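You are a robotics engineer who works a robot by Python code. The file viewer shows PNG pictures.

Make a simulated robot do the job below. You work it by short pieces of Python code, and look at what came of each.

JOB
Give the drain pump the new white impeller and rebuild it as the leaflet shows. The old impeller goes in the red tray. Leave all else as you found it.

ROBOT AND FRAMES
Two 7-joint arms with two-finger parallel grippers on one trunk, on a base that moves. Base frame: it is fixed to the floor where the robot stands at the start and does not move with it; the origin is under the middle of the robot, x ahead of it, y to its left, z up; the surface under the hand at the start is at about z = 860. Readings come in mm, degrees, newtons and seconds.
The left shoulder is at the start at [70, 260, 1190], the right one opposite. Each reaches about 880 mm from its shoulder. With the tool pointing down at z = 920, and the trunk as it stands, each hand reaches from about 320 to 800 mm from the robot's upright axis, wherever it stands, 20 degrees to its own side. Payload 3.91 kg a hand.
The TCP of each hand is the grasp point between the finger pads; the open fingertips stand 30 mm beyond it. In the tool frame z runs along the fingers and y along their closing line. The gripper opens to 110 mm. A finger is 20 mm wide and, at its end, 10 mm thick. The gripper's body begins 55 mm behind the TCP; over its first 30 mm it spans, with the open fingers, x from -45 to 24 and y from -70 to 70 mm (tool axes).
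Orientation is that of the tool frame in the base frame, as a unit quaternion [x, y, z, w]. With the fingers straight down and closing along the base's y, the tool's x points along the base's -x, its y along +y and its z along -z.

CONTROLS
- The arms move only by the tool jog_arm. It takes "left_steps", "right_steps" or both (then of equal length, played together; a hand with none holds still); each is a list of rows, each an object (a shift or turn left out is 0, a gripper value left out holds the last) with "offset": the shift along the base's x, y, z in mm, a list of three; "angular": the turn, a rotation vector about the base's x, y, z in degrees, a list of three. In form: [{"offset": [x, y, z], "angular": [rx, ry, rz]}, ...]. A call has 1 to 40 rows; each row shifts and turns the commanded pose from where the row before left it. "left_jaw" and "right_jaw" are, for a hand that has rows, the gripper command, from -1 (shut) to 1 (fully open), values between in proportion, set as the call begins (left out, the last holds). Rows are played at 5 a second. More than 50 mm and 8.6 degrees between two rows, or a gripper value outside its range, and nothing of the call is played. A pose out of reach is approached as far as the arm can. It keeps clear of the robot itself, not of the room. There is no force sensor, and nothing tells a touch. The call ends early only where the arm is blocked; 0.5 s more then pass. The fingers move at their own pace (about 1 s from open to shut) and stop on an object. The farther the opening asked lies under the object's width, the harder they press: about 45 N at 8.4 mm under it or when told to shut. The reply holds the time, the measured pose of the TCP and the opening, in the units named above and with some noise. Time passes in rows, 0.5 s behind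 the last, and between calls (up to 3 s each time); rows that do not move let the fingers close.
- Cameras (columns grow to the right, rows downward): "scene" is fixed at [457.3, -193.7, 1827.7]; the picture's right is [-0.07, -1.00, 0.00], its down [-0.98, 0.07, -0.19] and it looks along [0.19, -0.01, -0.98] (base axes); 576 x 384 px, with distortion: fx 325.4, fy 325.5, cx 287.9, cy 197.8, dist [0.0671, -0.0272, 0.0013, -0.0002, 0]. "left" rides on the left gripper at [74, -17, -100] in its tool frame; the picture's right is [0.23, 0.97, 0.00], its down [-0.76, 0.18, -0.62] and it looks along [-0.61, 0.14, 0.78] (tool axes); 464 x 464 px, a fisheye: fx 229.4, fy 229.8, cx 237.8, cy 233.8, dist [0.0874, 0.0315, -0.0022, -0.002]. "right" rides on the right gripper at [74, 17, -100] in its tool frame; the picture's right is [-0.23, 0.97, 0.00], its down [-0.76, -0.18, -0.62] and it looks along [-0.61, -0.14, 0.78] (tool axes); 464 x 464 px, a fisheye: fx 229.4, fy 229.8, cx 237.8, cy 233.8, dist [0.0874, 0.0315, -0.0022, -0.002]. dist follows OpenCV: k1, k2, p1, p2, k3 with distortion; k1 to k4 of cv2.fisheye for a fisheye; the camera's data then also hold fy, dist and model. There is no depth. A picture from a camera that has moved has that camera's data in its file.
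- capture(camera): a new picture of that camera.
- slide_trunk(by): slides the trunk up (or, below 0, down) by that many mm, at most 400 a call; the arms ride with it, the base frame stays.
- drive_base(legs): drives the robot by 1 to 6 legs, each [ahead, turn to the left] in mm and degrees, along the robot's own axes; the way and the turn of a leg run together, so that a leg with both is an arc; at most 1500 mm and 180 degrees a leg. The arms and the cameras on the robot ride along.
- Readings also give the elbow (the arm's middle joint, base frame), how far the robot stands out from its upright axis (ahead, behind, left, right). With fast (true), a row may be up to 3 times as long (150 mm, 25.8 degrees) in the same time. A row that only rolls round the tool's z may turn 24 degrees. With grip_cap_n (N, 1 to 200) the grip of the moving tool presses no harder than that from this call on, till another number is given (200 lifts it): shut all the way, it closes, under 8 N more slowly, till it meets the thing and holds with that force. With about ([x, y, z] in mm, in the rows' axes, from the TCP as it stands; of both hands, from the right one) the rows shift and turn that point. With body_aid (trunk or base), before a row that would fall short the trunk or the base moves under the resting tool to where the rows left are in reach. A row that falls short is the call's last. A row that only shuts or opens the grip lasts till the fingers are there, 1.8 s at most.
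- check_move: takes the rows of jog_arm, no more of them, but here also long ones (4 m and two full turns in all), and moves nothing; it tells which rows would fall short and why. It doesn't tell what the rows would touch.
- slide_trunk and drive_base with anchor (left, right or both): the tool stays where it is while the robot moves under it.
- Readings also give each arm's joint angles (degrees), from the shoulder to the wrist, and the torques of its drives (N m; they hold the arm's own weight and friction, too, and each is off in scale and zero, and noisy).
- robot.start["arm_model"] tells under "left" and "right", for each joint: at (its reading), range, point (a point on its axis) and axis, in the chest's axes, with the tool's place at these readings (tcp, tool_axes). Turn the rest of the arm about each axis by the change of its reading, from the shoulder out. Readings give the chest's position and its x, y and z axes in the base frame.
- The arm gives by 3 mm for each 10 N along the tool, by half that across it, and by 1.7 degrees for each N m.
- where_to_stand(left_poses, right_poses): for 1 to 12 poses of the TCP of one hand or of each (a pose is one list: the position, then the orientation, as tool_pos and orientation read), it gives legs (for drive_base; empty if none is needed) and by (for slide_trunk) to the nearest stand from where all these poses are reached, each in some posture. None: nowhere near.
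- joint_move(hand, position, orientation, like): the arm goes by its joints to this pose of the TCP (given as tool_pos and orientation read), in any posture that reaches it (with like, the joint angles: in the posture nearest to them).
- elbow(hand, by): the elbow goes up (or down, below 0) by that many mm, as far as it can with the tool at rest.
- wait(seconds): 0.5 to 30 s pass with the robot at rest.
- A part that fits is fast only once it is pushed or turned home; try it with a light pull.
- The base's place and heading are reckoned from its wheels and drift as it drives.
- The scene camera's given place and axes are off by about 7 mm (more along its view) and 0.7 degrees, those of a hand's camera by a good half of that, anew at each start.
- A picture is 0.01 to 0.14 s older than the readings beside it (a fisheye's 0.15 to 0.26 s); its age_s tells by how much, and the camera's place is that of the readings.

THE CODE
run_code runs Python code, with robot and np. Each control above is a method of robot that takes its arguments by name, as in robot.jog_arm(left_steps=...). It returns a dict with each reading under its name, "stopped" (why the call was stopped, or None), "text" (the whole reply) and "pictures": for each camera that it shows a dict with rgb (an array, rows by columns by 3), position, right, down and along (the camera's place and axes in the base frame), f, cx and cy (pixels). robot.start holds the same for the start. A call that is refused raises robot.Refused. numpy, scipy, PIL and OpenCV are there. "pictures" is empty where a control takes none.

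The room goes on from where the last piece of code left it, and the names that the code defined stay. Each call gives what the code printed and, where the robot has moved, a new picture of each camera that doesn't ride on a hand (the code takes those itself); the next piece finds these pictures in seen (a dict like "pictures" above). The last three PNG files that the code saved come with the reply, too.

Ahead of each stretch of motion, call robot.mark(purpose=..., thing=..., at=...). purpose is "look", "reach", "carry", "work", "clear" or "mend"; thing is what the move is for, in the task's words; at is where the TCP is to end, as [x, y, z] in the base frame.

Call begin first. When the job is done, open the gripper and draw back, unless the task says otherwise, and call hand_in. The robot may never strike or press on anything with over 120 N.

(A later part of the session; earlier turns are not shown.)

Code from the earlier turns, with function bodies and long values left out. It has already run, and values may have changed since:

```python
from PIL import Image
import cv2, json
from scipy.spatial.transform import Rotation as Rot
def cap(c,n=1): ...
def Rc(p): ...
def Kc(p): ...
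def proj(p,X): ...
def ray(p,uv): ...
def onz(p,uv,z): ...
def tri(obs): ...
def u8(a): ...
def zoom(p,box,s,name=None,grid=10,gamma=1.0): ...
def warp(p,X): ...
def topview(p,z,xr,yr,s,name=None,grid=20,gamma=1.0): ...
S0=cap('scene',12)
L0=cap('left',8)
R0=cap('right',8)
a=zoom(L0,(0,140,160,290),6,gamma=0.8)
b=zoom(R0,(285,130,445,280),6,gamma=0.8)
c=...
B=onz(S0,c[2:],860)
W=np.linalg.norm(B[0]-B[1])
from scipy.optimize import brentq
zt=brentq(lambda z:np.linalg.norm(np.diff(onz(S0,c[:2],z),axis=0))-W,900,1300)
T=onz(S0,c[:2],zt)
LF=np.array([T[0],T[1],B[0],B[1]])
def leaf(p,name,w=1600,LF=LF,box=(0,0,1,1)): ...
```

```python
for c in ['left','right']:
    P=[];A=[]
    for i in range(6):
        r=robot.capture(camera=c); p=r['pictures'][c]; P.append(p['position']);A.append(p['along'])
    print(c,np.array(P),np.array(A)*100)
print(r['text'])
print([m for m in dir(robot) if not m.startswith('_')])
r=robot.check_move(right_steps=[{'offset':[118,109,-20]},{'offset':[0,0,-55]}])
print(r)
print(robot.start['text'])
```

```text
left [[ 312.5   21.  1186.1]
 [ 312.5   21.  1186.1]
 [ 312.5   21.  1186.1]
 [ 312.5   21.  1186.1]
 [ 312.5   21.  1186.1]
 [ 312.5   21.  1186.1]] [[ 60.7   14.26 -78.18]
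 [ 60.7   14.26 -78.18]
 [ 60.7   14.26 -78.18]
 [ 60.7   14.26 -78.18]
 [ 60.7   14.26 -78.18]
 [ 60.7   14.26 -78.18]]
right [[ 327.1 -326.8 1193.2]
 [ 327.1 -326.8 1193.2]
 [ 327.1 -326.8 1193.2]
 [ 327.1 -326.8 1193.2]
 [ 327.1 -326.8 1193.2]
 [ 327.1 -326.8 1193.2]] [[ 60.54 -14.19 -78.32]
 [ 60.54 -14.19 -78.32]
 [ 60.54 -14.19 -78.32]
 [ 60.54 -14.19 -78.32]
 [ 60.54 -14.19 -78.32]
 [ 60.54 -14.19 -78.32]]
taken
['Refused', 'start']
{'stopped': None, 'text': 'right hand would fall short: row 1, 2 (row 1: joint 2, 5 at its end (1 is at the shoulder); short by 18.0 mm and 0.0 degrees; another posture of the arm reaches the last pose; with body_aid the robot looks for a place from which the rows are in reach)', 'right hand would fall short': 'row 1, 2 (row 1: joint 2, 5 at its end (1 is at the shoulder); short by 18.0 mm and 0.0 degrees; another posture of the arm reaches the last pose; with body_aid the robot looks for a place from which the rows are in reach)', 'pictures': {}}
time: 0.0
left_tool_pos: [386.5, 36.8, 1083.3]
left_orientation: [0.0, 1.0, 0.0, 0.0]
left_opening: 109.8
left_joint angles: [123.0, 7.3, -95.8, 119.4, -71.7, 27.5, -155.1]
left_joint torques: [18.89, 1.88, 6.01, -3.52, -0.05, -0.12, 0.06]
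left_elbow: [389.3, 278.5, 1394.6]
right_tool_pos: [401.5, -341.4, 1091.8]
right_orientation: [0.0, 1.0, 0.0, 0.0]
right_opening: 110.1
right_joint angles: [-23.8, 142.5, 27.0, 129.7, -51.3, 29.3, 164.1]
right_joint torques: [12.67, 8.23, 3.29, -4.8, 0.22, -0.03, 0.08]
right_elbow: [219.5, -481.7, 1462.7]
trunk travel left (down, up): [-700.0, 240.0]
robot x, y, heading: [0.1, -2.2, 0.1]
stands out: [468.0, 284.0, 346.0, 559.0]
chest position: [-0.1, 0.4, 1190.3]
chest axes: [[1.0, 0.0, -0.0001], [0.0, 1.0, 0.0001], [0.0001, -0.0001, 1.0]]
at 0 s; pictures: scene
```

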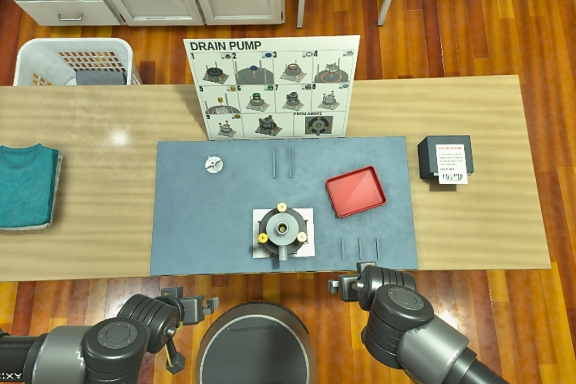

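```python
from scipy.optimize import least_squares
AM=robot.start['arm_model']
def fk(hand,q,full=False):
    m=AM[hand]; R=np.eye(3); t=np.zeros(3); pts=[]
    for i in range(7):
        a=np.array(m['axis'][i]); a=a/np.linalg.norm(a); p=np.array(m['point'][i])
        pts.append(R@p+t)
        Ri=Rot.from_rotvec(a*np.radians(q[i]-m['at'][i])).as_matrix()
        t=t+R@(p-Ri@p); R=R@Ri
    T=R@np.array(m['tcp'])+t; O=R@np.array(m['tool_axes']).T
    return (T,O,np.array(pts)) if full else (T,O)
RD=np.diag([-1.,1,-1])
def Ryaw(yaw): return Rot.from_euler('z',yaw,degrees=True).as_matrix()@RD
def ik(hand,P,R,q0,free7=False,w=0.02):
    rg=np.array(AM[hand]['range']); mid=rg.mean(1); half=(rg[:,1]-rg[:,0])/2
    def f(q):
        T,O=fk(hand,q)
        e=Rot.from_matrix(O@R.T).as_rotvec()*200 if not free7 else (O[:,2]-R[:,2])*200
        return np.r_[T-P,e,(((q-mid)/half)**4)[:6]*1.0,w*0.01*(q-q0)]
    s=least_squares(f,np.clip(q0,rg[:,0]+.1,rg[:,1]-.1),bounds=(rg[:,0],rg[:,1]))
    q=s.x; e=f(q)
    return q,np.linalg.norm(e[:6]),np.minimum(q-rg[:,0],rg[:,1]-q)[:6].min()
qR=np.array(AM['right']['at']); qL=np.array(AM['left']['at'])
ptsR={'nR':(519,-232,1017),'nRhi':(519,-232,1120),'nL':(524,-134,1017),'nF':(599,-188,1017),'imp':(545,-185,950),'rib1':(485,-355,890),'rib3':(479,-457,890),'tray':(655,-412,900),'long':(760,-197,895),'new':(770,12,895)}
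ptsL={'new':(770,12,895),'imp':(545,-185,950),'imphi':(545,-185,1060)}
for d,h in [(0,100),(0,200),(80,0),(80,100),(80,200),(120,100),(120,200)]:
    print('---',d,h)
    s=''
    for k,P in ptsR.items():
        q,e,m=ik('right',np.array(P)-[d,0,1190+h],RD,qR,True); s+=f'{k}:{e:.0f}/{m:.0f} '
    print(s); s=''
    for k,P in ptsL.items():
        q,e,m=ik('left',np.array(P)-[d,0,1190+h],RD,qL,True); s+=f'L{k}:{e:.0f}/{m:.0f} '
    print(s)
```

```text
--- 0 100
nR:31/0 nRhi:9/0 nL:86/0 nF:81/0 imp:92/0 rib1:39/0 rib3:18/0 tray:95/0 long:215/0 new:323/0 
Lnew:74/0 Limp:44/0 Limphi:40/0 
--- 0 200
nR:79/0 nRhi:30/0 nL:132/0 nF:128/0 imp:154/0 rib1:126/0 rib3:110/0 tray:170/0 long:279/0 new:380/0 
Lnew:87/6 Limp:48/0 Limphi:43/0 
--- 80 0
nR:0/0 nRhi:0/0 nL:47/0 nF:32/0 imp:33/0 rib1:0/7 rib3:0/17 tray:0/0 long:123/0 new:241/0 
Lnew:15/0 Limp:24/0 Limphi:24/0 
--- 80 100
nR:12/0 nRhi:0/0 nL:70/0 nF:54/0 imp:72/0 rib1:23/0 rib3:0/0 tray:54/0 long:173/0 new:287/0 
Lnew:26/0 Limp:26/0 Limphi:24/0 
--- 80 200
nR:62/0 nRhi:11/0 nL:117/0 nF:101/0 imp:136/0 rib1:114/0 rib3:91/0 tray:135/0 long:240/0 new:346/0 
Lnew:47/0 Limp:31/0 Limphi:26/0 
--- 120 100
nR:9/0 nRhi:0/0 nL:67/0 nF:44/0 imp:67/0 rib1:21/0 rib3:0/1 tray:36/0 long:154/0 new:272/0 
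Lnew:3/0 Limp:22/0 Limphi:20/0 
--- 120 200
nR:58/0 nRhi:8/0 nL:113/0 nF:92/0 imp:131/0 rib1:113/0 rib3:83/0 tray:121/0 long:223/0 new:332/0 
Lnew:24/0 Limp:25/0 Limphi:22/0
at 0 s; pictures: none, as the robot has not moved
```

```python
rng=np.random.default_rng(0)
def ikm(hand,P,R,n=10,free7=True):
    rg=np.array(AM[hand]['range']); out=[]
    for i in range(n):
        q0=rg[:,0]+(rg[:,1]-rg[:,0])*rng.uniform(.15,.85,7)
        q,e,m=ik(hand,P,R,q0,free7); out.append((e,m,q))
    out.sort(key=lambda o:(o[0]>1,o[0] if o[0]>1 else -o[1]))
    return out
for d,h in [(0,0),(0,-100),(80,0),(80,100)]:
    print('---',d,h)
    for k,P in ptsR.items():
        e,m,q=ikm('right',np.array(P)-[d,0,1190+h],RD,4)[0]
        print(k,round(e),round(m),q.round())
    for k,P in ptsL.items():
        e,m,q=ikm('left',np.array(P)-[d,0,1190+h],RD,4)[0]
        print('L',k,round(e),round(m),q.round())
```

```text
--- 0 0
nR 9 0 [ -66.  147.   71.  107.  -76.   17. -172.]
nRhi 0 16 [ 135.   25. -126.  102.  -68.   36. -132.]
nL 0 21 [ 120.   15. -120.  101.  -63.   24.   89.]
nF 0 18 [ 117.   15. -125.   82.  -66.   29.  115.]
imp 0 20 [ 110.   21. -121.   98.  -64.   16.   89.]
rib1 80 0 [  16.    4.   12.  118.    0. -115.  152.]
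rib3 0 18 [105.  -5. 121. 103.  58.   9. -12.]
tray 0 15 [  98.   27. -126.   49.  -69.   26.   92.]
long 7 8 [ 77.  -5.  -1.  10.  -0. -86. -38.]
new 50 2 [ 76. -21.  -5.  10.  -0. -78. -41.]
L new 44 4 [ 76. -19.  -5.  10.   0. -79. 162.]
L imp 40 0 [  98.  -23. -102.   52.  -73.   14.  -78.]
L imphi 42 0 [ 117.  -23. -113.   58.  -63.   37.  -66.]
--- 0 -100
nR 104 0 [ 116.   17. -147.   55.   84.  115.   32.]
nRhi 35 0 [-44. 147.  72.  99. -84.  37.  72.]
nL 0 20 [ 132.   13. -122.   97.  -64.   38.   81.]
nF 0 16 [ 128.   11. -130.   78.  -68.   43.  100.]
imp 0 19 [ 124.   19. -123.   97.  -65.   29.   25.]
rib1 0 14 [ 122.   46. -127.  112.  -70.   15.  103.]
rib3 0 15 [-44. 132.  26. 106. -57.  21.  51.]
tray 0 17 [ 110.    3.  130.   55.   67.   40. -148.]
long 2 9 [ 85.  -5.  -0.  11.  -0. -95. 172.]
new 44 2 [ 84. -21.  -2.  10.  -0. -87. -37.]
L new 38 4 [  84.  -19.   -2.   10.    0.  -88. -168.]
L imp 42 0 [ 115.  -23. -112.   57.  -64.   34.  -68.]
L imphi 47 0 [ 133.  -23. -127.   60.  -39.   57.  172.]
--- 80 0
nR 0 19 [ 124.   33. -120.  125.  -65.   17.   22.]
nRhi 0 17 [ 139.   32. -120.  121.  -67.   34.  -88.]
nL 47 0 [ -66.  147.   77.  126.  -67.   14. -172.]
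nF 0 19 [ 120.   22. -121.  105.  -65.   22.  -26.]
imp 0 20 [ 113.   25. -119.  117.  -64.   10.   31.]
rib1 0 15 [ 106.   54. -122.  127.  -69.   -3.    6.]
rib3 0 19 [107.  -4. 120. 119.  57.   1.  -3.]
tray 0 16 [ 103.   42. -123.   81.  -68.   13. -102.]
long 0 16 [  96.    4. -127.   44.  -68.   30.   52.]
new 0 2 [ 71. -21.  -6.  19. -18. -92. -42.]
L new 0 6 [  71.  -17.   -4.   20.  -35.  -93. -147.]
L imp 24 0 [ 97. -23. -96.  65. -80.   9. -80.]
L imphi 24 0 [ 117.  -23. -102.   68.  -72.   30.  172.]
--- 80 100
nR 0 19 [ 109.   32. -120.  123.  -65.    2.  -53.]
nRhi 0 19 [ 125.   33. -120.  125.  -65.   18.    5.]
nL 0 22 [ 108.   17. -118.  118.  -62.    5.  -47.]
nF 0 20 [ 107.   23. -120.  103.  -64.   10.  115.]
imp 0 20 [  98.   24. -119.  112.  -64.   -3.   -1.]
rib1 0 19 [  85.   53. -115.  117.  -65.  -15.   92.]
rib3 0 18 [  82.   67. -110.  109.  -66.  -11. -107.]
tray 0 19 [  87.   41. -114.   72.  -65.    6. -121.]
long 0 23 [ 60.   1.  -3.  29. -61. -87. 172.]
new 12 1 [ 66. -22.  -9.  10.  -0. -76. -40.]
L new 6 3 [  67.  -20.   -9.   11.   -0.  -77. -162.]
L imp 42 0 [  37.  -23.  -60.   78.   43. -115. -172.]
L imphi 24 0 [ 99. -23. -96.  65. -79.  11. 172.]
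at 0 s; pictures: none, as the robot has not moved
```

```python
def Rz(a): return Rot.from_euler('z',a,degrees=True).as_matrix()
def tochest(P,d,th,h):
    t=np.radians(th); o=np.array([d*np.sinc(t/np.pi), d*(1-np.cos(t))/t if th else 0,1190+h])
    return Rz(-th)@(np.array(P,float)-o)
qA=np.array([120,20,-120,105,-65,20,0.])
import time
t0=time.time()
for d,th,h in [(100,0,0),(100,8,0),(100,15,0),(80,20,0),(100,15,60),(120,10,40),(100,22,40)]:
    s=''
    for k,P in ptsR.items():
        q,e,m=ik('right',tochest(P,d,th,h),RD,qA,True); s+=f'{k}:{e:.0f}/{m:.0f} '
        if k=='new': s+=str(q.round())
    print(d,th,h,s)
print(time.time()-t0)
q,e,m=ik('right',tochest(ptsR['nR'],100,15,0),Rz(-15)@Ryaw(180),qA); print(q,e,m,fk('right',q,True)[2])
# shelf edge
for z in [150,200,250,300]: print(z,onz(L0,[(57,72),(231,106)],z).round())
```

```text
100 0 0 nR:0/14 nRhi:0/17 nL:0/20 nF:0/20 imp:0/20 rib1:0/13 rib3:0/10 tray:0/16 long:0/17 new:9/0 [  94.  -23. -147.   27.  -55.   51. -172.]
100 8 0 nR:0/6 nRhi:0/11 nL:0/11 nF:0/17 imp:0/13 rib1:0/7 rib3:0/1 tray:0/13 long:0/17 new:0/16 [  96.   -7. -129.   41.  -67.   33.   68.]
100 15 0 nR:0/0 nRhi:0/4 nL:0/3 nF:0/14 imp:0/6 rib1:0/2 rib3:0/15 tray:0/9 long:0/17 new:0/18 [  99.    9. -123.   60.  -66.   23.   41.]
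80 20 0 nR:0/0 nRhi:0/4 nL:0/3 nF:0/11 imp:0/6 rib1:0/6 rib3:0/17 tray:0/6 long:0/16 new:0/17 [  99.   16. -123.   62.  -67.   22.   35.]
100 15 60 nR:0/0 nRhi:0/0 nL:0/4 nF:0/15 imp:0/10 rib1:0/10 rib3:0/20 tray:0/14 long:0/18 new:0/18 [  91.    8. -120.   54.  -66.   18.   38.]
120 10 40 nR:0/0 nRhi:0/2 nL:0/5 nF:0/17 imp:0/9 rib1:0/6 rib3:0/17 tray:0/14 long:0/18 new:0/18 [  93.    1. -121.   53.  -66.   21.   48.]
100 22 40 nR:19/0 nRhi:12/0 nL:9/0 nF:0/11 imp:0/2 rib1:0/6 rib3:0/18 tray:0/8 long:0/17 new:0/19 [  95.   22. -119.   70.  -65.   14.   15.]
2.1895124912261963
[ 145.61   48.21 -145.51  144.    -58.16   13.27    7.16] 0.19107227747052435 2.842170943040401e-14 [[  69.8  -187.6     0.1 ]
 [  69.8  -260.      0.11]
 [ 112.47 -344.7    62.52]
 [ 240.64 -530.48  204.53]
 [ 325.18 -343.18   92.48]
 [ 342.73 -345.57   17.01]
 [ 342.68 -345.54  -37.99]]
150 [[ 410. -778.  150.]
 [ 453.   25.  150.]]
200 [[ 405. -740.  200.]
 [ 446.   24.  200.]]
250 [[ 400. -701.  250.]
 [ 440.   24.  250.]]
300 [[ 396. -663.  300.]
 [ 433.   24.  300.]]
at 0 s; pictures: none, as the robot has not moved
```

```python
ptsR['newhi']=(770,12,1000); ptsR['park']=(560,-330,890)
for d,th,h in [(90,6,0),(90,6,40),(80,8,0),(80,8,40),(70,10,30),(100,5,30),(60,12,30),(100,4,0)]:
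    s=''
    for k,P in ptsR.items():
        q,e,m=ik('right',tochest(P,d,th,h),RD,qA,True); s+=f'{k}:{e:.0f}/{m:.0f} '
    print(d,th,h,s)
for yaw in [0,90,180,-90]:
    q,e,m=ik('right',tochest(ptsR['nR'],80,8,30),Rz(-8)@Ryaw(yaw),qA); print(yaw,q,e,m)
print(robot.where_to_stand(right_poses=[list(P)+[0,1,0,0] for P in list(ptsR.values())]))
```

```text
90 6 0 nR:0/10 nRhi:0/14 nL:0/15 nF:0/18 imp:0/18 rib1:0/11 rib3:0/5 tray:0/14 long:0/17 new:0/4 newhi:0/2 park:0/15 
90 6 40 nR:0/10 nRhi:0/12 nL:0/15 nF:0/18 imp:0/19 rib1:0/14 rib3:0/10 tray:0/16 long:0/18 new:0/0 newhi:0/4 park:0/16 
80 8 0 nR:0/10 nRhi:0/13 nL:0/15 nF:0/17 imp:0/18 rib1:0/11 rib3:0/3 tray:0/14 long:0/17 new:0/4 newhi:0/2 park:0/14 
80 8 40 nR:0/10 nRhi:0/12 nL:0/15 nF:0/18 imp:0/18 rib1:0/13 rib3:0/9 tray:0/16 long:0/18 new:0/0 newhi:0/4 park:0/16 
70 10 30 nR:0/11 nRhi:0/13 nL:0/15 nF:0/17 imp:0/18 rib1:0/12 rib3:0/7 tray:0/15 long:0/17 new:0/2 newhi:0/4 park:0/15 
100 5 30 nR:0/9 nRhi:0/11 nL:0/14 nF:0/19 imp:0/18 rib1:0/12 rib3:0/9 tray:0/16 long:0/18 new:0/5 newhi:0/7 park:0/16 
60 12 30 nR:0/11 nRhi:0/12 nL:0/15 nF:0/16 imp:0/17 rib1:0/11 rib3:0/6 tray:0/14 long:0/17 new:0/2 newhi:0/4 park:0/14 
100 4 0 nR:0/10 nRhi:0/15 nL:0/15 nF:0/19 imp:0/18 rib1:0/10 rib3:0/6 tray:0/15 long:0/17 new:0/3 newhi:0/2 park:0/15 
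0 [ 108.92   46.94 -100.94  136.01  -84.      9.88 -172.  ] 10.071437748818676 8.526512829121202e-14
90 [ 122.92   44.18 -122.98  133.74  -67.89   10.69   92.88] 0.006042577114131203 10.263938985783938
180 [ 122.91   44.18 -122.98  133.71  -67.89   10.7     2.86] 0.006022583354685832 10.29404460534846
-90 [ 122.91   44.16 -122.98  133.71  -67.88   10.7   -87.12] 0.0060223098626727145 10.291937843752805
{'stopped': None, 'text': 'legs: [[0.0, 45.0], [106.1, 0.0], [0.0, -15.0]]\nby: -100.0', 'legs': [[0.0, 45.0], [106.1, 0.0], [0.0, -15.0]], 'by': -100.0, 'pictures': {}}
at 0 s; pictures: scene
```

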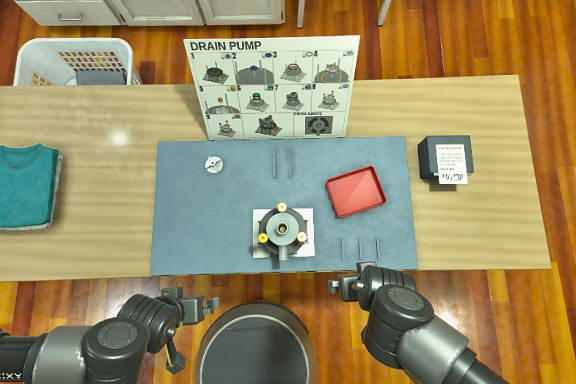

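```python
D,TH,H=100,6,30
for P in [(519,-232,1110),(519,-232,1140),(530,-260,1130)]:
  for yaw in [25]:
    qt,e,m=ik('right',tochest(P,D,TH,H),Rz(-TH)@Ryaw(yaw),np.r_[qA[:6],160]); print(P,qt,e,m)
    for s in np.linspace(0,1,9):
        T,O,pts=fk('right',qR+(qt-qR)*s,True)
        print('  ',(Rz(TH)@T+[100,5,1190+H]).round(),(Rz(TH)@O[:,2]).round(2),(Rz(TH)@pts[3]+[100,5,1190+H]).round())
```

```text
(519, -232, 1110) [ 137.67   41.71 -120.76  134.14  -68.44   26.8   159.03] 0.005831048465949813 9.85999626803482
   [ 534. -294. 1122.] [ 0. -0. -1.] [ 369. -449. 1491.]
   [ 513. -379. 1141.] [ 0.11  0.12 -0.99] [ 273. -527. 1464.]
   [ 489. -410. 1117.] [ 0.18  0.3  -0.94] [ 213. -585. 1391.]
   [ 484. -386. 1081.] [ 0.18  0.5  -0.85] [ 208. -617. 1302.]
   [ 493. -326. 1058.] [ 0.1   0.64 -0.76] [ 255. -621. 1233.]
   [ 500. -257. 1055.] [-0.03  0.67 -0.74] [ 332. -601. 1211.]
   [ 500. -208. 1063.] [-0.14  0.56 -0.81] [ 406. -562. 1246.]
   [ 504. -199. 1077.] [-0.13  0.32 -0.94] [ 446. -511. 1327.]
   [ 519. -232. 1110.] [-0.  0. -1.] [ 434. -455. 1431.]
(519, -232, 1140) [ 142.08   41.24 -120.64  132.21  -69.36   31.99  157.38] 0.0047356363994952334 11.78528350769173
   [ 534. -294. 1122.] [ 0. -0. -1.] [ 369. -449. 1491.]
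   [ 513. -379. 1144.] [ 0.12  0.12 -0.99] [ 270. -528. 1464.]
   [ 489. -409. 1124.] [ 0.18  0.31 -0.93] [ 210. -586. 1389.]
   [ 485. -385. 1090.] [ 0.19  0.52 -0.84] [ 207. -617. 1300.]
   [ 496. -324. 1071.] [ 0.1   0.66 -0.74] [ 256. -621. 1233.]
   [ 503. -256. 1073.] [-0.05  0.69 -0.72] [ 334. -600. 1216.]
   [ 504. -209. 1085.] [-0.15  0.57 -0.81] [ 406. -561. 1256.]
   [ 507. -199. 1103.] [-0.14  0.32 -0.94] [ 440. -510. 1343.]
   [ 519. -232. 1140.] [-0.  0. -1.] [ 418. -454. 1449.]
(530, -260, 1130) [ 142.14   44.5  -124.26  130.5   -71.09   30.07  151.01] 0.00432404875196578 12.909081141596957
   [ 534. -294. 1122.] [ 0. -0. -1.] [ 369. -449. 1491.]
   [ 514. -383. 1144.] [ 0.12  0.11 -0.99] [ 270. -526. 1466.]
   [ 488. -418. 1122.] [ 0.18  0.29 -0.94] [ 209. -584. 1394.]
   [ 483. -398. 1086.] [ 0.19  0.49 -0.85] [ 202. -616. 1306.]
   [ 494. -341. 1062.] [ 0.11  0.63 -0.77] [ 247. -622. 1238.]
   [ 505. -276. 1059.] [-0.03  0.66 -0.75] [ 321. -605. 1217.]
   [ 510. -231. 1069.] [-0.13  0.55 -0.82] [ 393. -570. 1252.]
   [ 517. -224. 1089.] [-0.12  0.32 -0.94] [ 430. -524. 1334.]
   [ 530. -260. 1130.] [-0.  0. -1.] [ 412. -472. 1437.]
at 0 s; pictures: none, as the robot has not moved
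```

```python
# nominal camera mounts in tool frame
def mount(sign):
    pos=np.array([74.,17*sign,-100])
    p=R0 if sign>0 else L0
    return pos,Rc(p)@RD   # rows: right,down,along in tool axes
ML=mount(-1); MR=mount(1)
print(ML,MR)
def simcam(hand,P,R):
    m=ML if hand=='left' else MR; b=L0 if hand=='left' else R0
    p={k:b[k] for k in ['f','fy','cx','cy','dist','model']}
    p['position']=np.array(P)+R@m[0]; A=m[1]@R.T
    p['right'],p['down'],p['along']=A; return p
def Rae(az,el,roll=0):
    # camera under the tool; tool z at azimuth az, elevation el
    return Rz(az)@Rot.from_euler('y',-(90+el),degrees=True).as_matrix()@RD@Rz(roll)
gm=np.zeros((464,464),np.uint8)
for poly in [[(0,464),(0,380),(55,310),(45,278),(62,242),(95,238),(117,190),(146,168),(160,172),(158,205),(128,254),(330,292),(314,222),(325,205),(337,210),(380,285),(405,292),(418,340),(445,410),(440,464)]]:
    cv2.fillPoly(gm,[np.array(poly)],1)
def simview(P,R,hand='left'):
    p=simcam(hand,P,R); uu,vv=np.meshgrid(np.arange(464),np.arange(464))
    v=ray(p,np.stack([uu,vv],-1)); n=np.cross(LF[1]-LF[0],LF[3]-LF[0]); 
    t=((LF[0]-p['position'])@n)/(v@n); X=p['position']+v*t[...,None]
    a=(X-LF[0])@(LF[1]-LF[0])/np.sum((LF[1]-LF[0])**2); b=(X-LF[0])@(LF[3]-LF[0])/np.sum((LF[3]-LF[0])**2)
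    ok=(a>0)&(a<1)&(b>0)&(b<1)&(t>0)
    t2=(860-p['position'][2])/v[...,2]; X2=p['position']+v*np.abs(t2)[...,None]
    X=np.where(ok[...,None],X,X2); im=u8(warp(S0,X)); im[gm>0]=40
    for Q in [(519,-232,997),(524,-134,997),(599,-188,997),(545,-185,1007),(545,-185,920)]:
        cv2.circle(im,tuple(int(x) for x in proj(p,Q)),4,(255,0,255),1)
    return im
D,TH,H=100,7,50
ims=[]
for C,az,el in [((690,-70,1070),-35,-36),((700,-110,1090),-28,-40),((670,-50,1080),-38,-36),((420,50,1010),-35,-35),((470,90,1010),-50,-35),((500,110,1020),-60,-38)]:
    R=Rae(az,el); P=np.array(C)-R@ML[0]
    q,e,m=ik('left',tochest(P,D,TH,H),Rz(-TH)@R,qL); print(C,P.round(),q.round(),round(e),round(m))
    ims.append(simview(P,R))
Image.fromarray(np.vstack([np.hstack(ims[:3]),np.hstack(ims[3:])])).save('a.png')
```

```text
(array([  74.,  -17., -100.]), array([[ 0.23,  0.97,  0.  ],
       [-0.76,  0.18, -0.62],
       [-0.61,  0.14,  0.78]])) (array([  74.,   17., -100.]), array([[-0.23,  0.97, -0.  ],
       [-0.76, -0.18, -0.62],
       [-0.61, -0.14,  0.78]]))
(690, -70, 1070) [ 802. -127. 1071.] [ 121.  -23. -147.   75.   -6.  -10. -172.] 97 0
(700, -110, 1090) [ 818. -153. 1082.] [ 119.  -23. -147.   68.   -4.   -2. -172.] 98 0
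(670, -50, 1080) [ 778. -113. 1081.] [ 125.  -23. -147.   81.   -6.  -12. -172.] 91 0
(420, 50, 1010) [ 532.   -7. 1013.] [ 124.  -23. -138.  131.  -30.  -61. -172.] 5 0
(470, 90, 1010) [ 563.    6. 1013.] [  96.   -6. -110.  133.  -84.  -68. -172.] 61 0
(500, 110, 1020) [ 577.   11. 1017.] [ 100.   -7. -113.  135.  -84.  -68. -172.] 95 0
at 0 s; pictures: a.png
```

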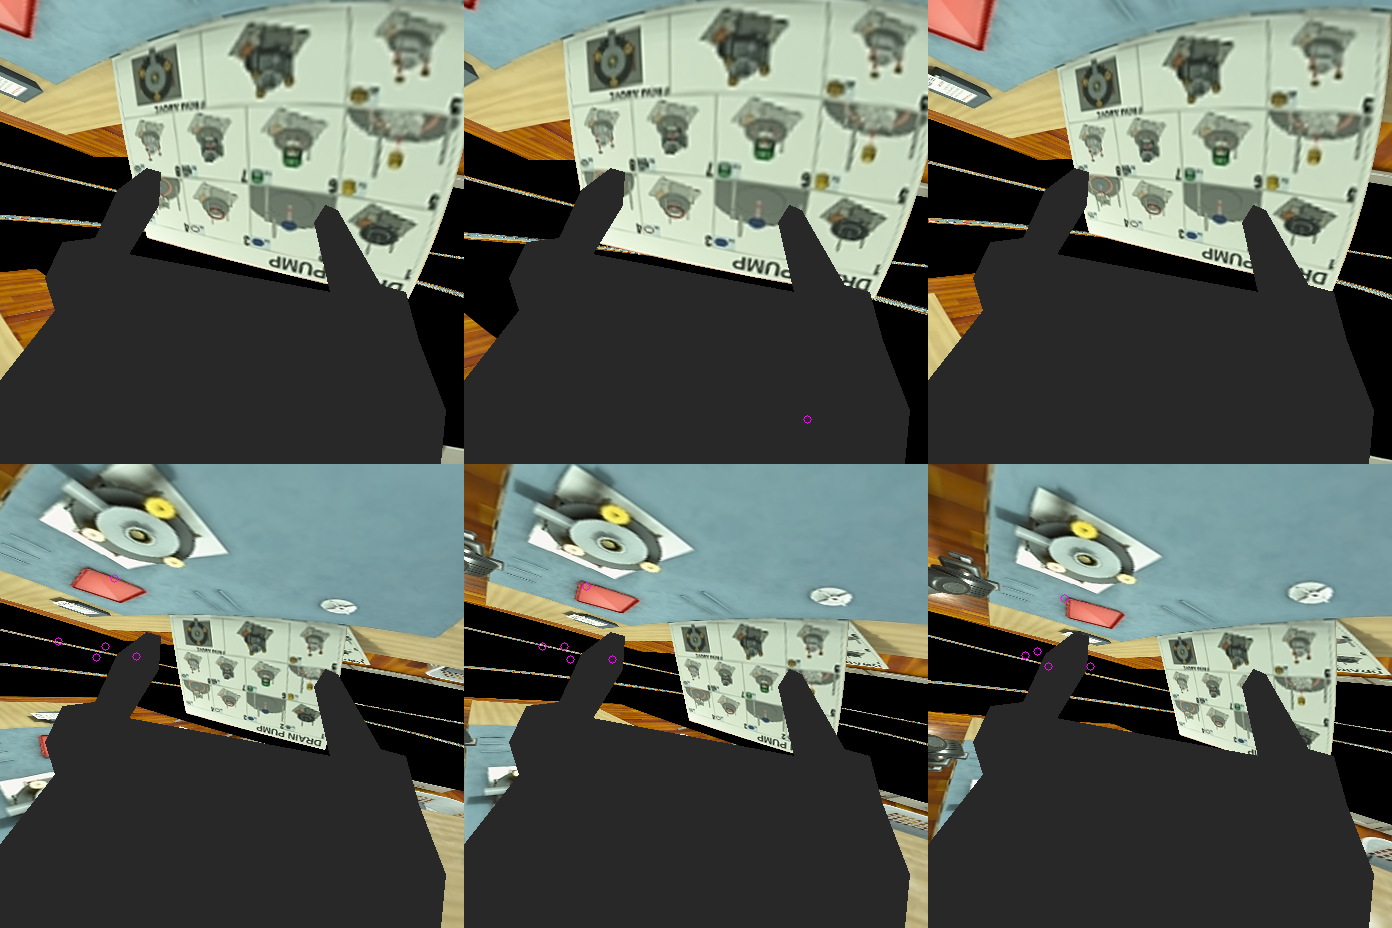

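```python
from scipy.spatial.transform import Slerp
def ikpath(hand,q0,P1,R1,D=100,TH=7,H=50,n=10):
    T0,O0=fk(hand,q0); T1=tochest(P1,D,TH,H); O1=Rz(-TH)@R1
    sl=Slerp([0,1],Rot.from_matrix([O0,O1])); q=q0; em=0
    for s in np.linspace(0,1,n+1)[1:]:
        q,e,m=ik(hand,T0+(T1-T0)*s,sl(s).as_matrix(),q); em=max(em,e)
    return q,em,m
ims=[]
for C,az,el in [((680,-20,1090),-15,-5),((680,-50,1110),-12,-8),((660,10,1080),-20,-5),((520,80,1020),-60,-5),((560,90,1020),-50,-8),((480,70,1020),-40,-8)]:
    R=Rae(az,el,180); P=np.array(C)-R@ML[0]
    q,e,m=ikpath('left',qL,P,R); pts=fk('left',q,True)[2]
    print(C,P.round(),q.round(),round(e),round(m),(Rz(TH)@pts[3]+[100,6,1240]).round())
    ims.append(simview(P,R))
Image.fromarray(np.vstack([np.hstack(ims[:3]),np.hstack(ims[3:])])).save('a.png')
for C,az,el in [((680,-220,1110),0,-40),((680,-260,1110),0,-40),((660,-240,1110),-5,-38)]:
    R=Rae(az,el,0); P=np.array(C)-R@MR[0]
    q,e,m=ikpath('right',qR,P,R); print('R',C,P.round(),q.round(),round(e),round(m))
```

```text
(680, -20, 1090) [ 766.  -61. 1008.] [  55.   -4.  -89.   76.   41.  -47. -137.] 0 19 [ 451.  254. 1027.]
(680, -50, 1110) [ 763.  -85. 1023.] [  62.   -8.  -95.   74.   39.  -57. -129.] 0 15 [ 470.  231. 1061.]
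(660, 10, 1080) [742. -38. 998.] [  49.    2.  -83.   85.   37.  -42. -143.] 0 25 [428. 292. 996.]
(520, 80, 1020) [552.  -9. 938.] [  26.   23.  -61.  111.  -11.  -13. -144.] 0 33 [291. 414. 923.]
(560, 90, 1020) [604.  11. 933.] [  29.   22.  -62.  107.   -4.  -20. -143.] 0 37 [310. 412. 932.]
(480, 70, 1020) [537.  -0. 933.] [  18.   19.  -69.  118.   19.  -32. -163.] 0 26 [249. 385. 895.]
R (680, -220, 1110) [ 804. -237. 1102.] [-59. 142.  48. 106. -46. -29. 158.] 0 5
R (680, -260, 1110) [ 804. -277. 1102.] [-55. 138.  42. 106. -40. -28. 153.] 0 9
R (660, -240, 1110) [ 782. -268. 1107.] [-56. 139.  45. 112. -50. -34. 165.] 0 8
at 0 s; pictures: a.png
```

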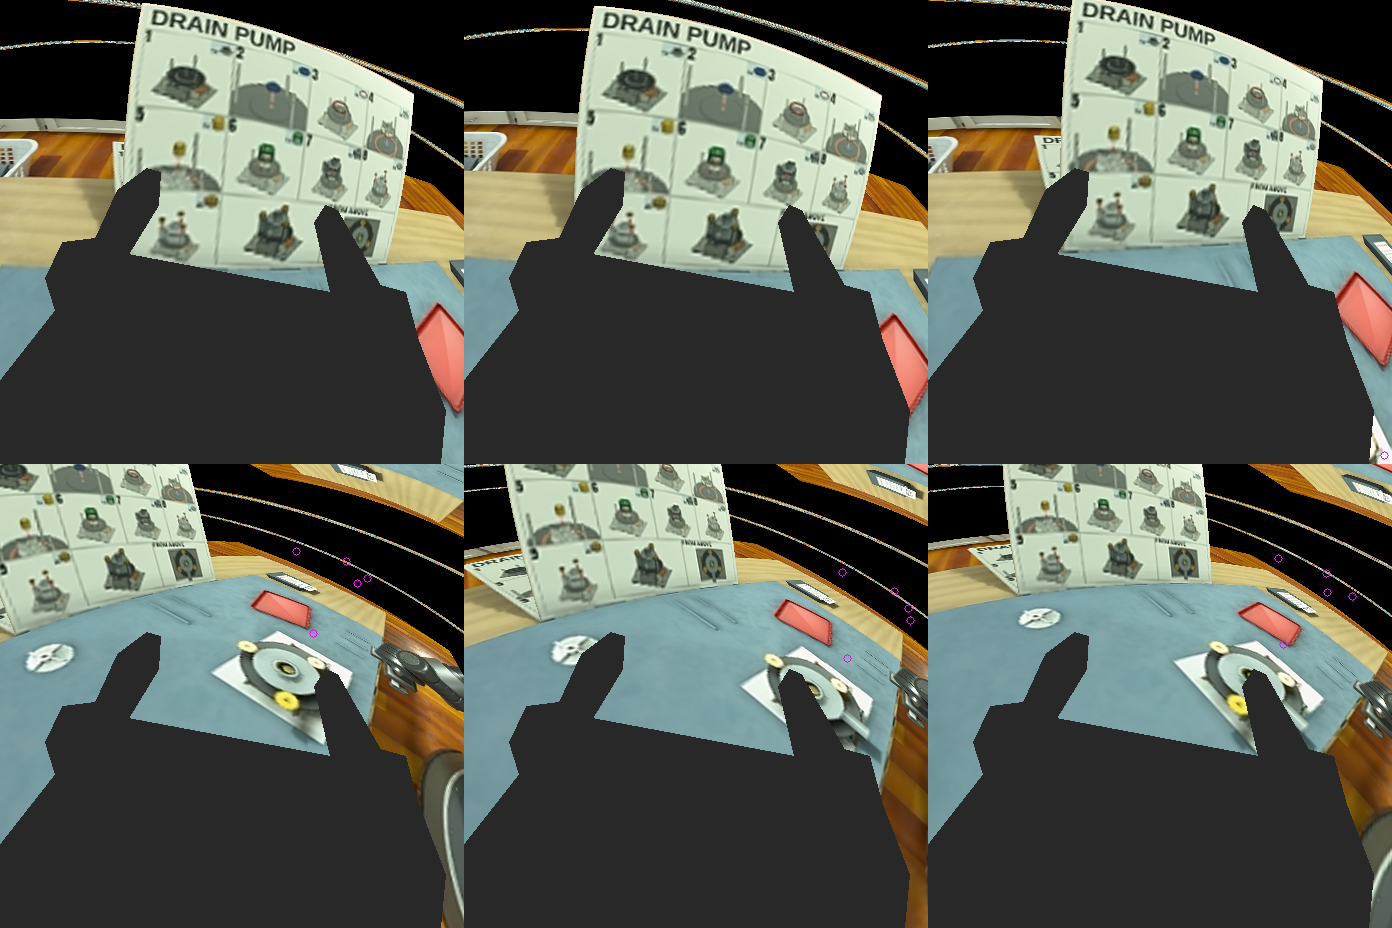

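```python
LOG=[]
def show(r,hands=('right',)):
    if r.get('stopped'): print('STOPPED',r['stopped'])
    for h in hands:
        if h+'_tool_pos' in r:
            R=Rot.from_quat(r[h+'_orientation']).as_matrix()
            print(h,'t',r['time'],r[h+'_tool_pos'],'yaw %.1f'%(np.degrees(np.arctan2(-R[1,0],-R[0,0]))%360),'z',R[:,2].round(3).tolist(),'open',r[h+'_opening'],'q',r[h+'_joint angles'],'tq',r[h+'_joint torques'])
    for k in r:
        if 'short' in k: print(k,r[k])
robot.mark(purpose='reach',thing='drain pump',at=[535,-285,1142])
r=robot.slide_trunk(by=50); show(r,('left','right'))
r=robot.drive_base(legs=[[100,7]]); print(r['text']); LAST=r
```

```text
left t 1.3 [386.1, 37.1, 1133.5] yaw 0.0 z [0.0, 0.0, -1.0] open 109.8 q [122.8, 7.2, -95.9, 119.5, -71.6, 27.3, -154.9] tq [19.73, 2.12, 6.66, -3.06, -0.11, -0.04, -0.17]
right t 1.3 [401.7, -343.6, 1140.9] yaw 0.0 z [-0.002, 0.0, -1.0] open 110.1 q [-23.9, 142.4, 26.9, 129.8, -51.2, 29.2, 164.1] tq [13.05, 8.53, 3.33, -4.87, 0.09, 0.06, 0.03]
time: 3.2
left_tool_pos: [476.1, 87.8, 1135.0]
left_orientation: [-0.061, 0.998, -0.001, 0.001]
left_opening: 109.8
left_joint angles: [122.9, 7.3, -95.9, 119.4, -71.7, 27.4, -155.1]
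left_joint torques: [19.44, 1.84, 6.25, -2.99, -0.07, -0.14, 0.11]
left_elbow: [456.8, 327.0, 1444.0]
right_tool_pos: [537.1, -287.0, 1142.0]
right_orientation: [-0.061, 0.998, 0.001, 0.001]
right_opening: 110.1
right_joint angles: [-24.0, 142.5, 26.9, 129.7, -51.2, 29.2, 164.1]
right_joint torques: [12.68, 8.01, 3.33, -4.46, 0.28, -0.13, 0.13]
right_elbow: [378.9, -441.0, 1513.2]
trunk travel left (down, up): [-751.0, 189.0]
robot x, y, heading: [100.6, 4.1, 7.0]
stands out: [465.0, 284.0, 346.0, 559.0]
chest position: [97.6, 4.9, 1240.7]
chest axes: [[0.9928, 0.12, 0.0021], [-0.12, 0.9928, 0.0006], [-0.002, -0.0009, 1.0]]
at 3 s; pictures: scene
```

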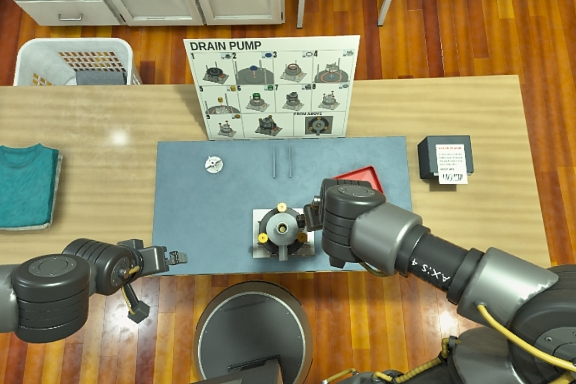

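```python
def tcp_from_cam(hand,p):
    m=ML if hand=='left' else MR
    R=Rc(p).T@m[1]
    return p['position']-R@m[0],R
def yawof(R): return np.degrees(np.arctan2(-R[1,0],-R[0,0]))%360
def fkw(hand,r):
    T,O=fk(hand,r[hand+'_joint angles']); A=np.array(r['chest axes']).T
    return A@T+r['chest position'],A@O
R1=cap('right',4); L1=cap('left',4)
for h,p in [('right',R1),('left',L1)]:
    P,R=tcp_from_cam(h,p); print(h,P,yawof(R),R[:,2]*100,'read',LAST[h+'_tool_pos'],'fk',fkw(h,LAST)[0])
    for i in range(3): print('   ',robot.capture(camera=h)['pictures'][h]['position'])
def mkrows(P0,R0_,wps,v=40,w=8.0,ease=True):
    # wps: list of (P,R); flowing path through the waypoints
    Ps=[np.array(P0,float)]+[np.array(x[0],float) for x in wps]; Rs=[R0_]+[x[1] for x in wps]
    seg=[]
    for i in range(len(wps)):
        rv=Rot.from_matrix(Rs[i+1]@Rs[i].T).as_rotvec()
        vi=wps[i][2] if len(wps[i])>2 else v
        seg.append(max(np.linalg.norm(Ps[i+1]-Ps[i])/vi,np.degrees(np.linalg.norm(rv))/w,1e-6))
    cs=np.r_[0,np.cumsum(seg)]; Tt=cs[-1]
    if ease and Tt>2:
        n=int(np.ceil(Tt+1)); wt=np.ones(n); wt[0]=wt[-1]=0.5
    else:
        n=max(1,int(np.ceil(Tt))); wt=np.ones(n)
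    ss=np.r_[0,np.cumsum(wt)]/wt.sum()*Tt
    sl=Slerp(cs,Rot.from_matrix(Rs)); RR=sl(np.clip(ss,0,Tt)); PP=np.stack([np.interp(ss,cs,[p[k] for p in Ps]) for k in range(3)],1)
    return [{'offset':(PP[i+1]-PP[i]).round(3).tolist(),'angular':np.degrees((RR[i+1]*RR[i].inv()).as_rotvec()).round(4).tolist()} for i in range(n)]
CMD={}
CMD['left']=(np.array([476.5,87.5,1135.0]),Ryaw(7)); CMD['right']=(np.array([537.1,-287,1142.]),Ryaw(7))
Rr=Rae(-18,-8,180); Pr=np.array([690,-45,1105])-Rr@ML[0]
rows=mkrows(*CMD['left'],[(Pr,Rr)]); print(len(rows),rows[3],Pr)
print(robot.check_move(left_steps=rows)['text'])
q=np.array(LAST['left_joint angles']); P,R=CMD['left']
for row in rows:
    P=P+row['offset']; R=Rot.from_rotvec(np.radians(row['angular'])).as_matrix()@R
    q,e,m=ik('left',tochest(P,100,7,50),Rz(-7)@R,q); pts=fk('left',q,True)[2]
    print(P.round(),R[:,2],q.round(),round(e),(Rz(7)@pts[3]+[100,6,1240]).round())
Image.fromarray(u8(np.hstack([L1['rgb'],R1['rgb']]))).resize((1856,928),Image.LANCZOS).save('c.png')
```

```text
right [ 538.7  -286.57 1142.32] 7.01937577930232 [   0.27   -0.14 -100.  ] read [537.1, -287.0, 1142.0] fk [ 536.43 -287.41 1142.46]
    [ 462.9 -278.6 1242.1]
    [ 462.9 -278.6 1242.1]
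    [ 462.9 -278.6 1242.1]
left [ 477.04   89.25 1136.53] 6.7895949663735955 [   0.17    0.02 -100.  ] read [476.1, 87.8, 1135.0] fk [ 476.03   88.47 1135.5 ]
    [ 405.4   63.6 1236.4]
    [ 405.4   63.6 1236.4]
    [ 405.4   63.6 1236.4]
22 {'offset': [13.935, -8.385, -5.581], 'angular': [-5.081, 0.4892, 5.7329]} [ 769.13  -88.59 1017.8 ]
every row is in reach
[ 483.   83. 1132.] [-0.   -0.04 -1.  ] [ 129.    7. -106.  119.  -58.   28. -151.] 0 [ 433.  324. 1473.]
[ 497.   75. 1127.] [-0.   -0.13 -0.99] [ 126.    9. -105.  118.  -57.   25. -148.] 0 [ 443.  341. 1455.]
[ 511.   67. 1121.] [ 0.01 -0.22 -0.98] [ 122.   11. -103.  116.  -56.   22. -144.] 0 [ 453.  356. 1435.]
[ 525.   58. 1115.] [ 0.02 -0.3  -0.95] [ 118.   13. -102.  115.  -55.   19. -141.] 0 [ 461.  370. 1413.]
[ 539.   50. 1110.] [ 0.05 -0.38 -0.92] [ 115.   15. -100.  114.  -54.   15. -137.] 0 [ 469.  382. 1390.]
[ 553.   41. 1104.] [ 0.09 -0.46 -0.89] [ 110.   16.  -98.  113.  -53.   10. -134.] 0 [ 475.  393. 1366.]
[ 567.   33. 1099.] [ 0.13 -0.52 -0.84] [ 106.   18.  -96.  113.  -51.    6. -131.] 0 [ 480.  402. 1341.]
[ 581.   25. 1093.] [ 0.18 -0.58 -0.79] [ 102.   19.  -93.  112.  -50.    1. -129.] 0 [ 484.  409. 1314.]
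[ 595.   16. 1088.] [ 0.23 -0.63 -0.74] [  97.   19.  -91.  111.  -49.   -4. -126.] 0 [ 487.  413. 1286.]
[ 609.    8. 1082.] [ 0.29 -0.67 -0.69] [  92.   20.  -88.  110.  -47.  -10. -124.] 0 [ 489.  415. 1257.]
[ 623.   -1. 1076.] [ 0.35 -0.69 -0.63] [  87.   20.  -85.  109.  -46.  -16. -123.] 0 [ 489.  415. 1226.]
[ 637.   -9. 1071.] [ 0.42 -0.71 -0.57] [  82.   19.  -81.  108.  -44.  -21. -123.] 0 [ 488.  411. 1193.]
[ 651.  -17. 1065.] [ 0.48 -0.71 -0.51] [  76.   18.  -77.  107.  -41.  -27. -123.] 0 [ 484.  404. 1159.]
[ 665.  -26. 1060.] [ 0.55 -0.7  -0.45] [  70.   16.  -74.  105.  -38.  -33. -125.] 0 [ 478.  394. 1124.]
[ 679.  -34. 1054.] [ 0.61 -0.68 -0.4 ] [  65.   15.  -72.  104.  -32.  -37. -128.] 0 [ 471.  381. 1094.]
[ 692.  -42. 1048.] [ 0.68 -0.65 -0.34] [  62.   13.  -72.  101.  -23.  -41. -131.] 0 [ 466.  369. 1075.]
[ 706.  -51. 1043.] [ 0.74 -0.61 -0.29] [  60.   11.  -75.   99.  -12.  -44. -133.] 0 [ 462.  354. 1061.]
[ 720.  -59. 1037.] [ 0.79 -0.55 -0.25] [  59.    8.  -78.   95.   -1.  -46. -135.] 0 [ 461.  335. 1051.]
[ 734.  -68. 1032.] [ 0.84 -0.49 -0.21] [  58.    5.  -81.   91.   10.  -47. -136.] 0 [ 461.  314. 1046.]
[ 748.  -76. 1026.] [ 0.89 -0.42 -0.18] [  59.    1.  -85.   85.   20.  -48. -134.] 0 [ 463.  288. 1045.]
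[ 762.  -84. 1021.] [ 0.93 -0.35 -0.15] [  59.   -3.  -88.   78.   28.  -49. -130.] 0 [ 465.  260. 1049.]
[ 769.  -89. 1018.] [ 0.94 -0.31 -0.14] [  60.   -6.  -91.   75.   31.  -50. -127.] 0 [ 467.  246. 1053.]
at 3 s; pictures: scene, c.png
```

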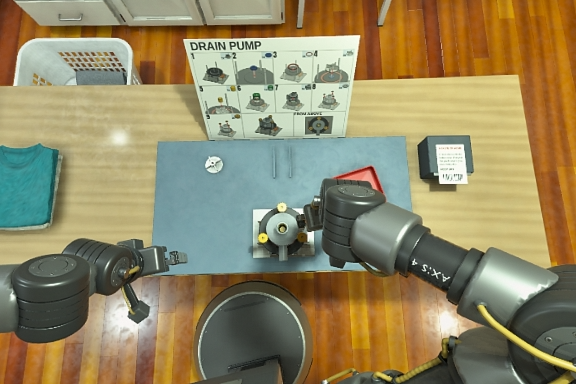

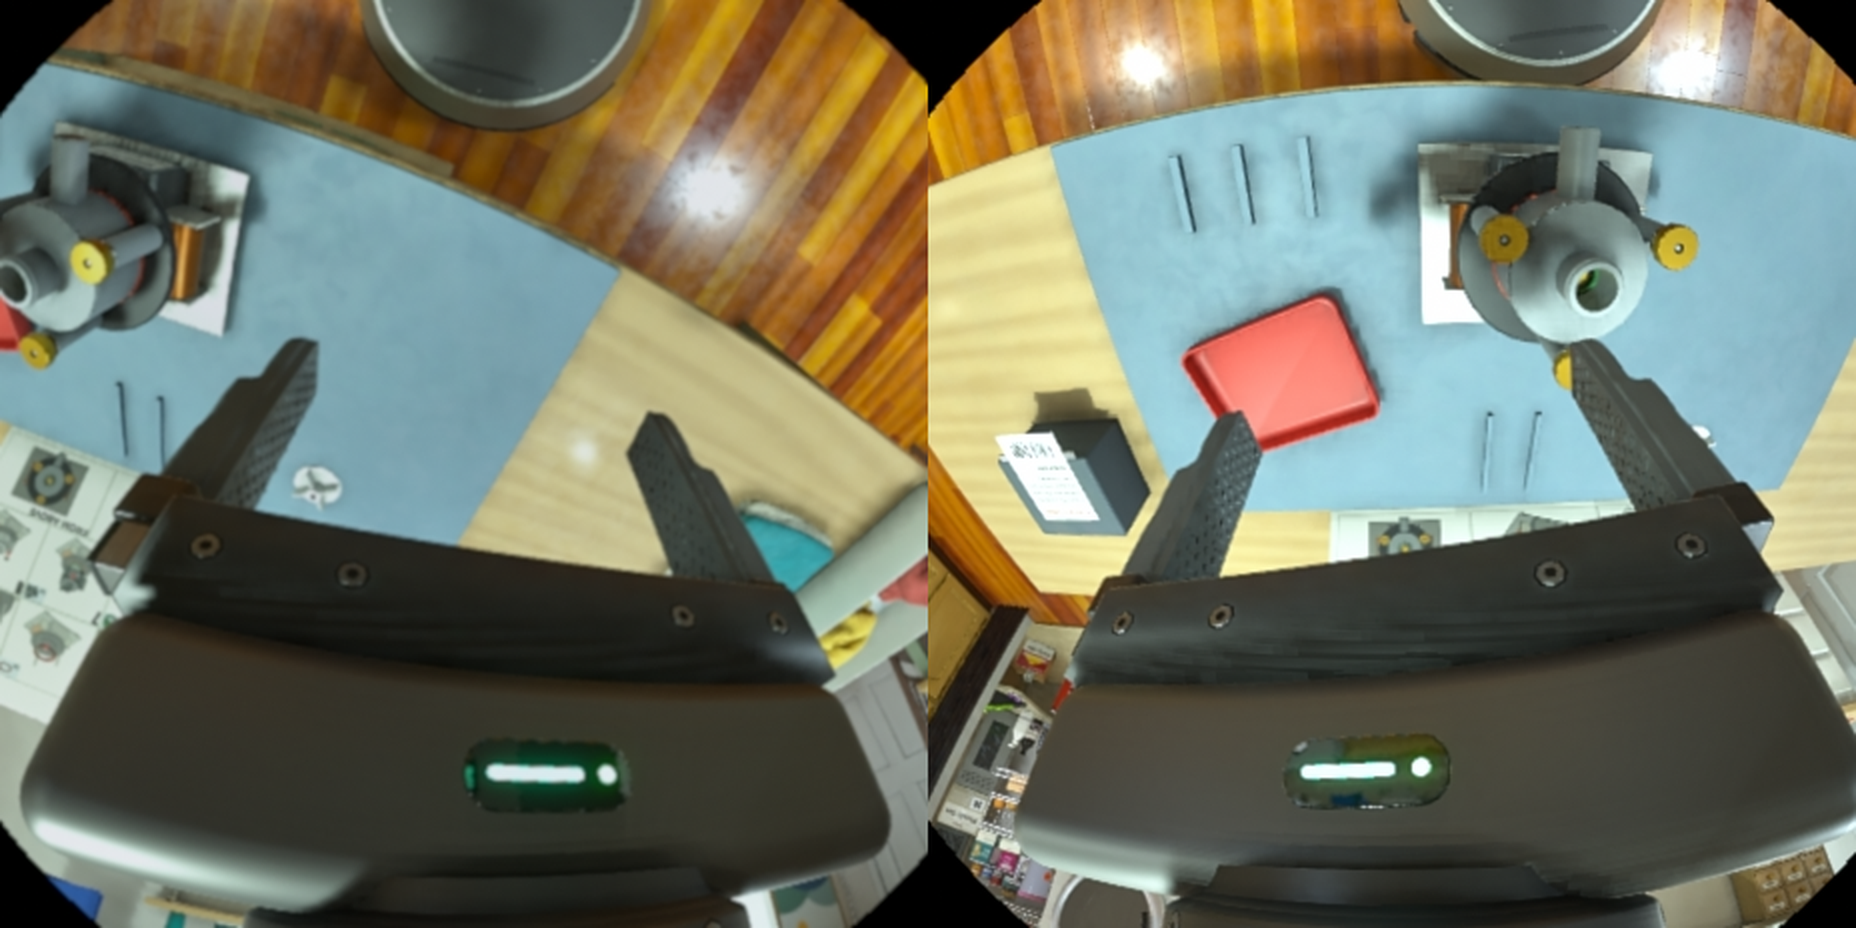

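```python
def jaw(mm): return float(np.clip(mm/55.-1,-1,1))
def go(hand,wps,open_mm=None,v=40,w=8.0,hold=0,pre=0,ease=True,quiet=False,**kw):
    global LAST
    rows=[{} for i in range(pre)]+(mkrows(*CMD[hand],wps,v,w,ease) if wps else [])+[{} for i in range(hold)]
    rows=[{'offset':x.get('offset',[0,0,0]),'angular':x.get('angular',[0,0,0])} for x in rows]
    if wps and len(rows)<=40:
        c=robot.check_move(**{hand+'_steps':rows})
        if 'every row' not in c['text']:
            print('CHECK:',c['text']); raise RuntimeError('not in reach')
    a={hand+'_steps':rows}; a.update(kw)
    if open_mm is not None: a[hand+'_jaw']=jaw(open_mm)
    r=robot.jog_arm(**a); LAST=r
    if wps: CMD[hand]=(np.array(wps[-1][0],float),wps[-1][1])
    LOG.append((hand,CMD[hand],{k:v for k,v in r.items() if k not in('pictures','text')}))
    if not quiet or r['stopped']: show(r,(hand,))
    if r['stopped']: print(r['text']); raise RuntimeError('stopped')
    return r
robot.mark(purpose='look',thing='leaflet',at=Pr.round().tolist())
r=go('left',[(Pr,Rr)]); print(r['left_elbow'],r['pictures'].keys())
L2=cap('left',8)
zoom(L2,(100,0,440,280),4.5,'a.png',grid=0)
a=zoom(L1,(0,50,140,200),6,gamma=0.8); b=zoom(R1,(240,50,400,200),6,gamma=0.8)
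Image.fromarray(np.hstack([a,b])).save('c.png')
```

```text
left t 8.2 [772.1, -86.8, 1016.4] yaw 161.2 z [0.942, -0.306, -0.14] open 109.8 q [61.2, -4.9, -91.8, 75.1, 30.2, -50.4, -124.8] tq [24.72, -6.64, 6.94, 2.99, 0.92, 0.28, -0.03]
[475.2, 250.2, 1055.6] dict_keys([])
at 8 s; pictures: scene, a.png, c.png
```

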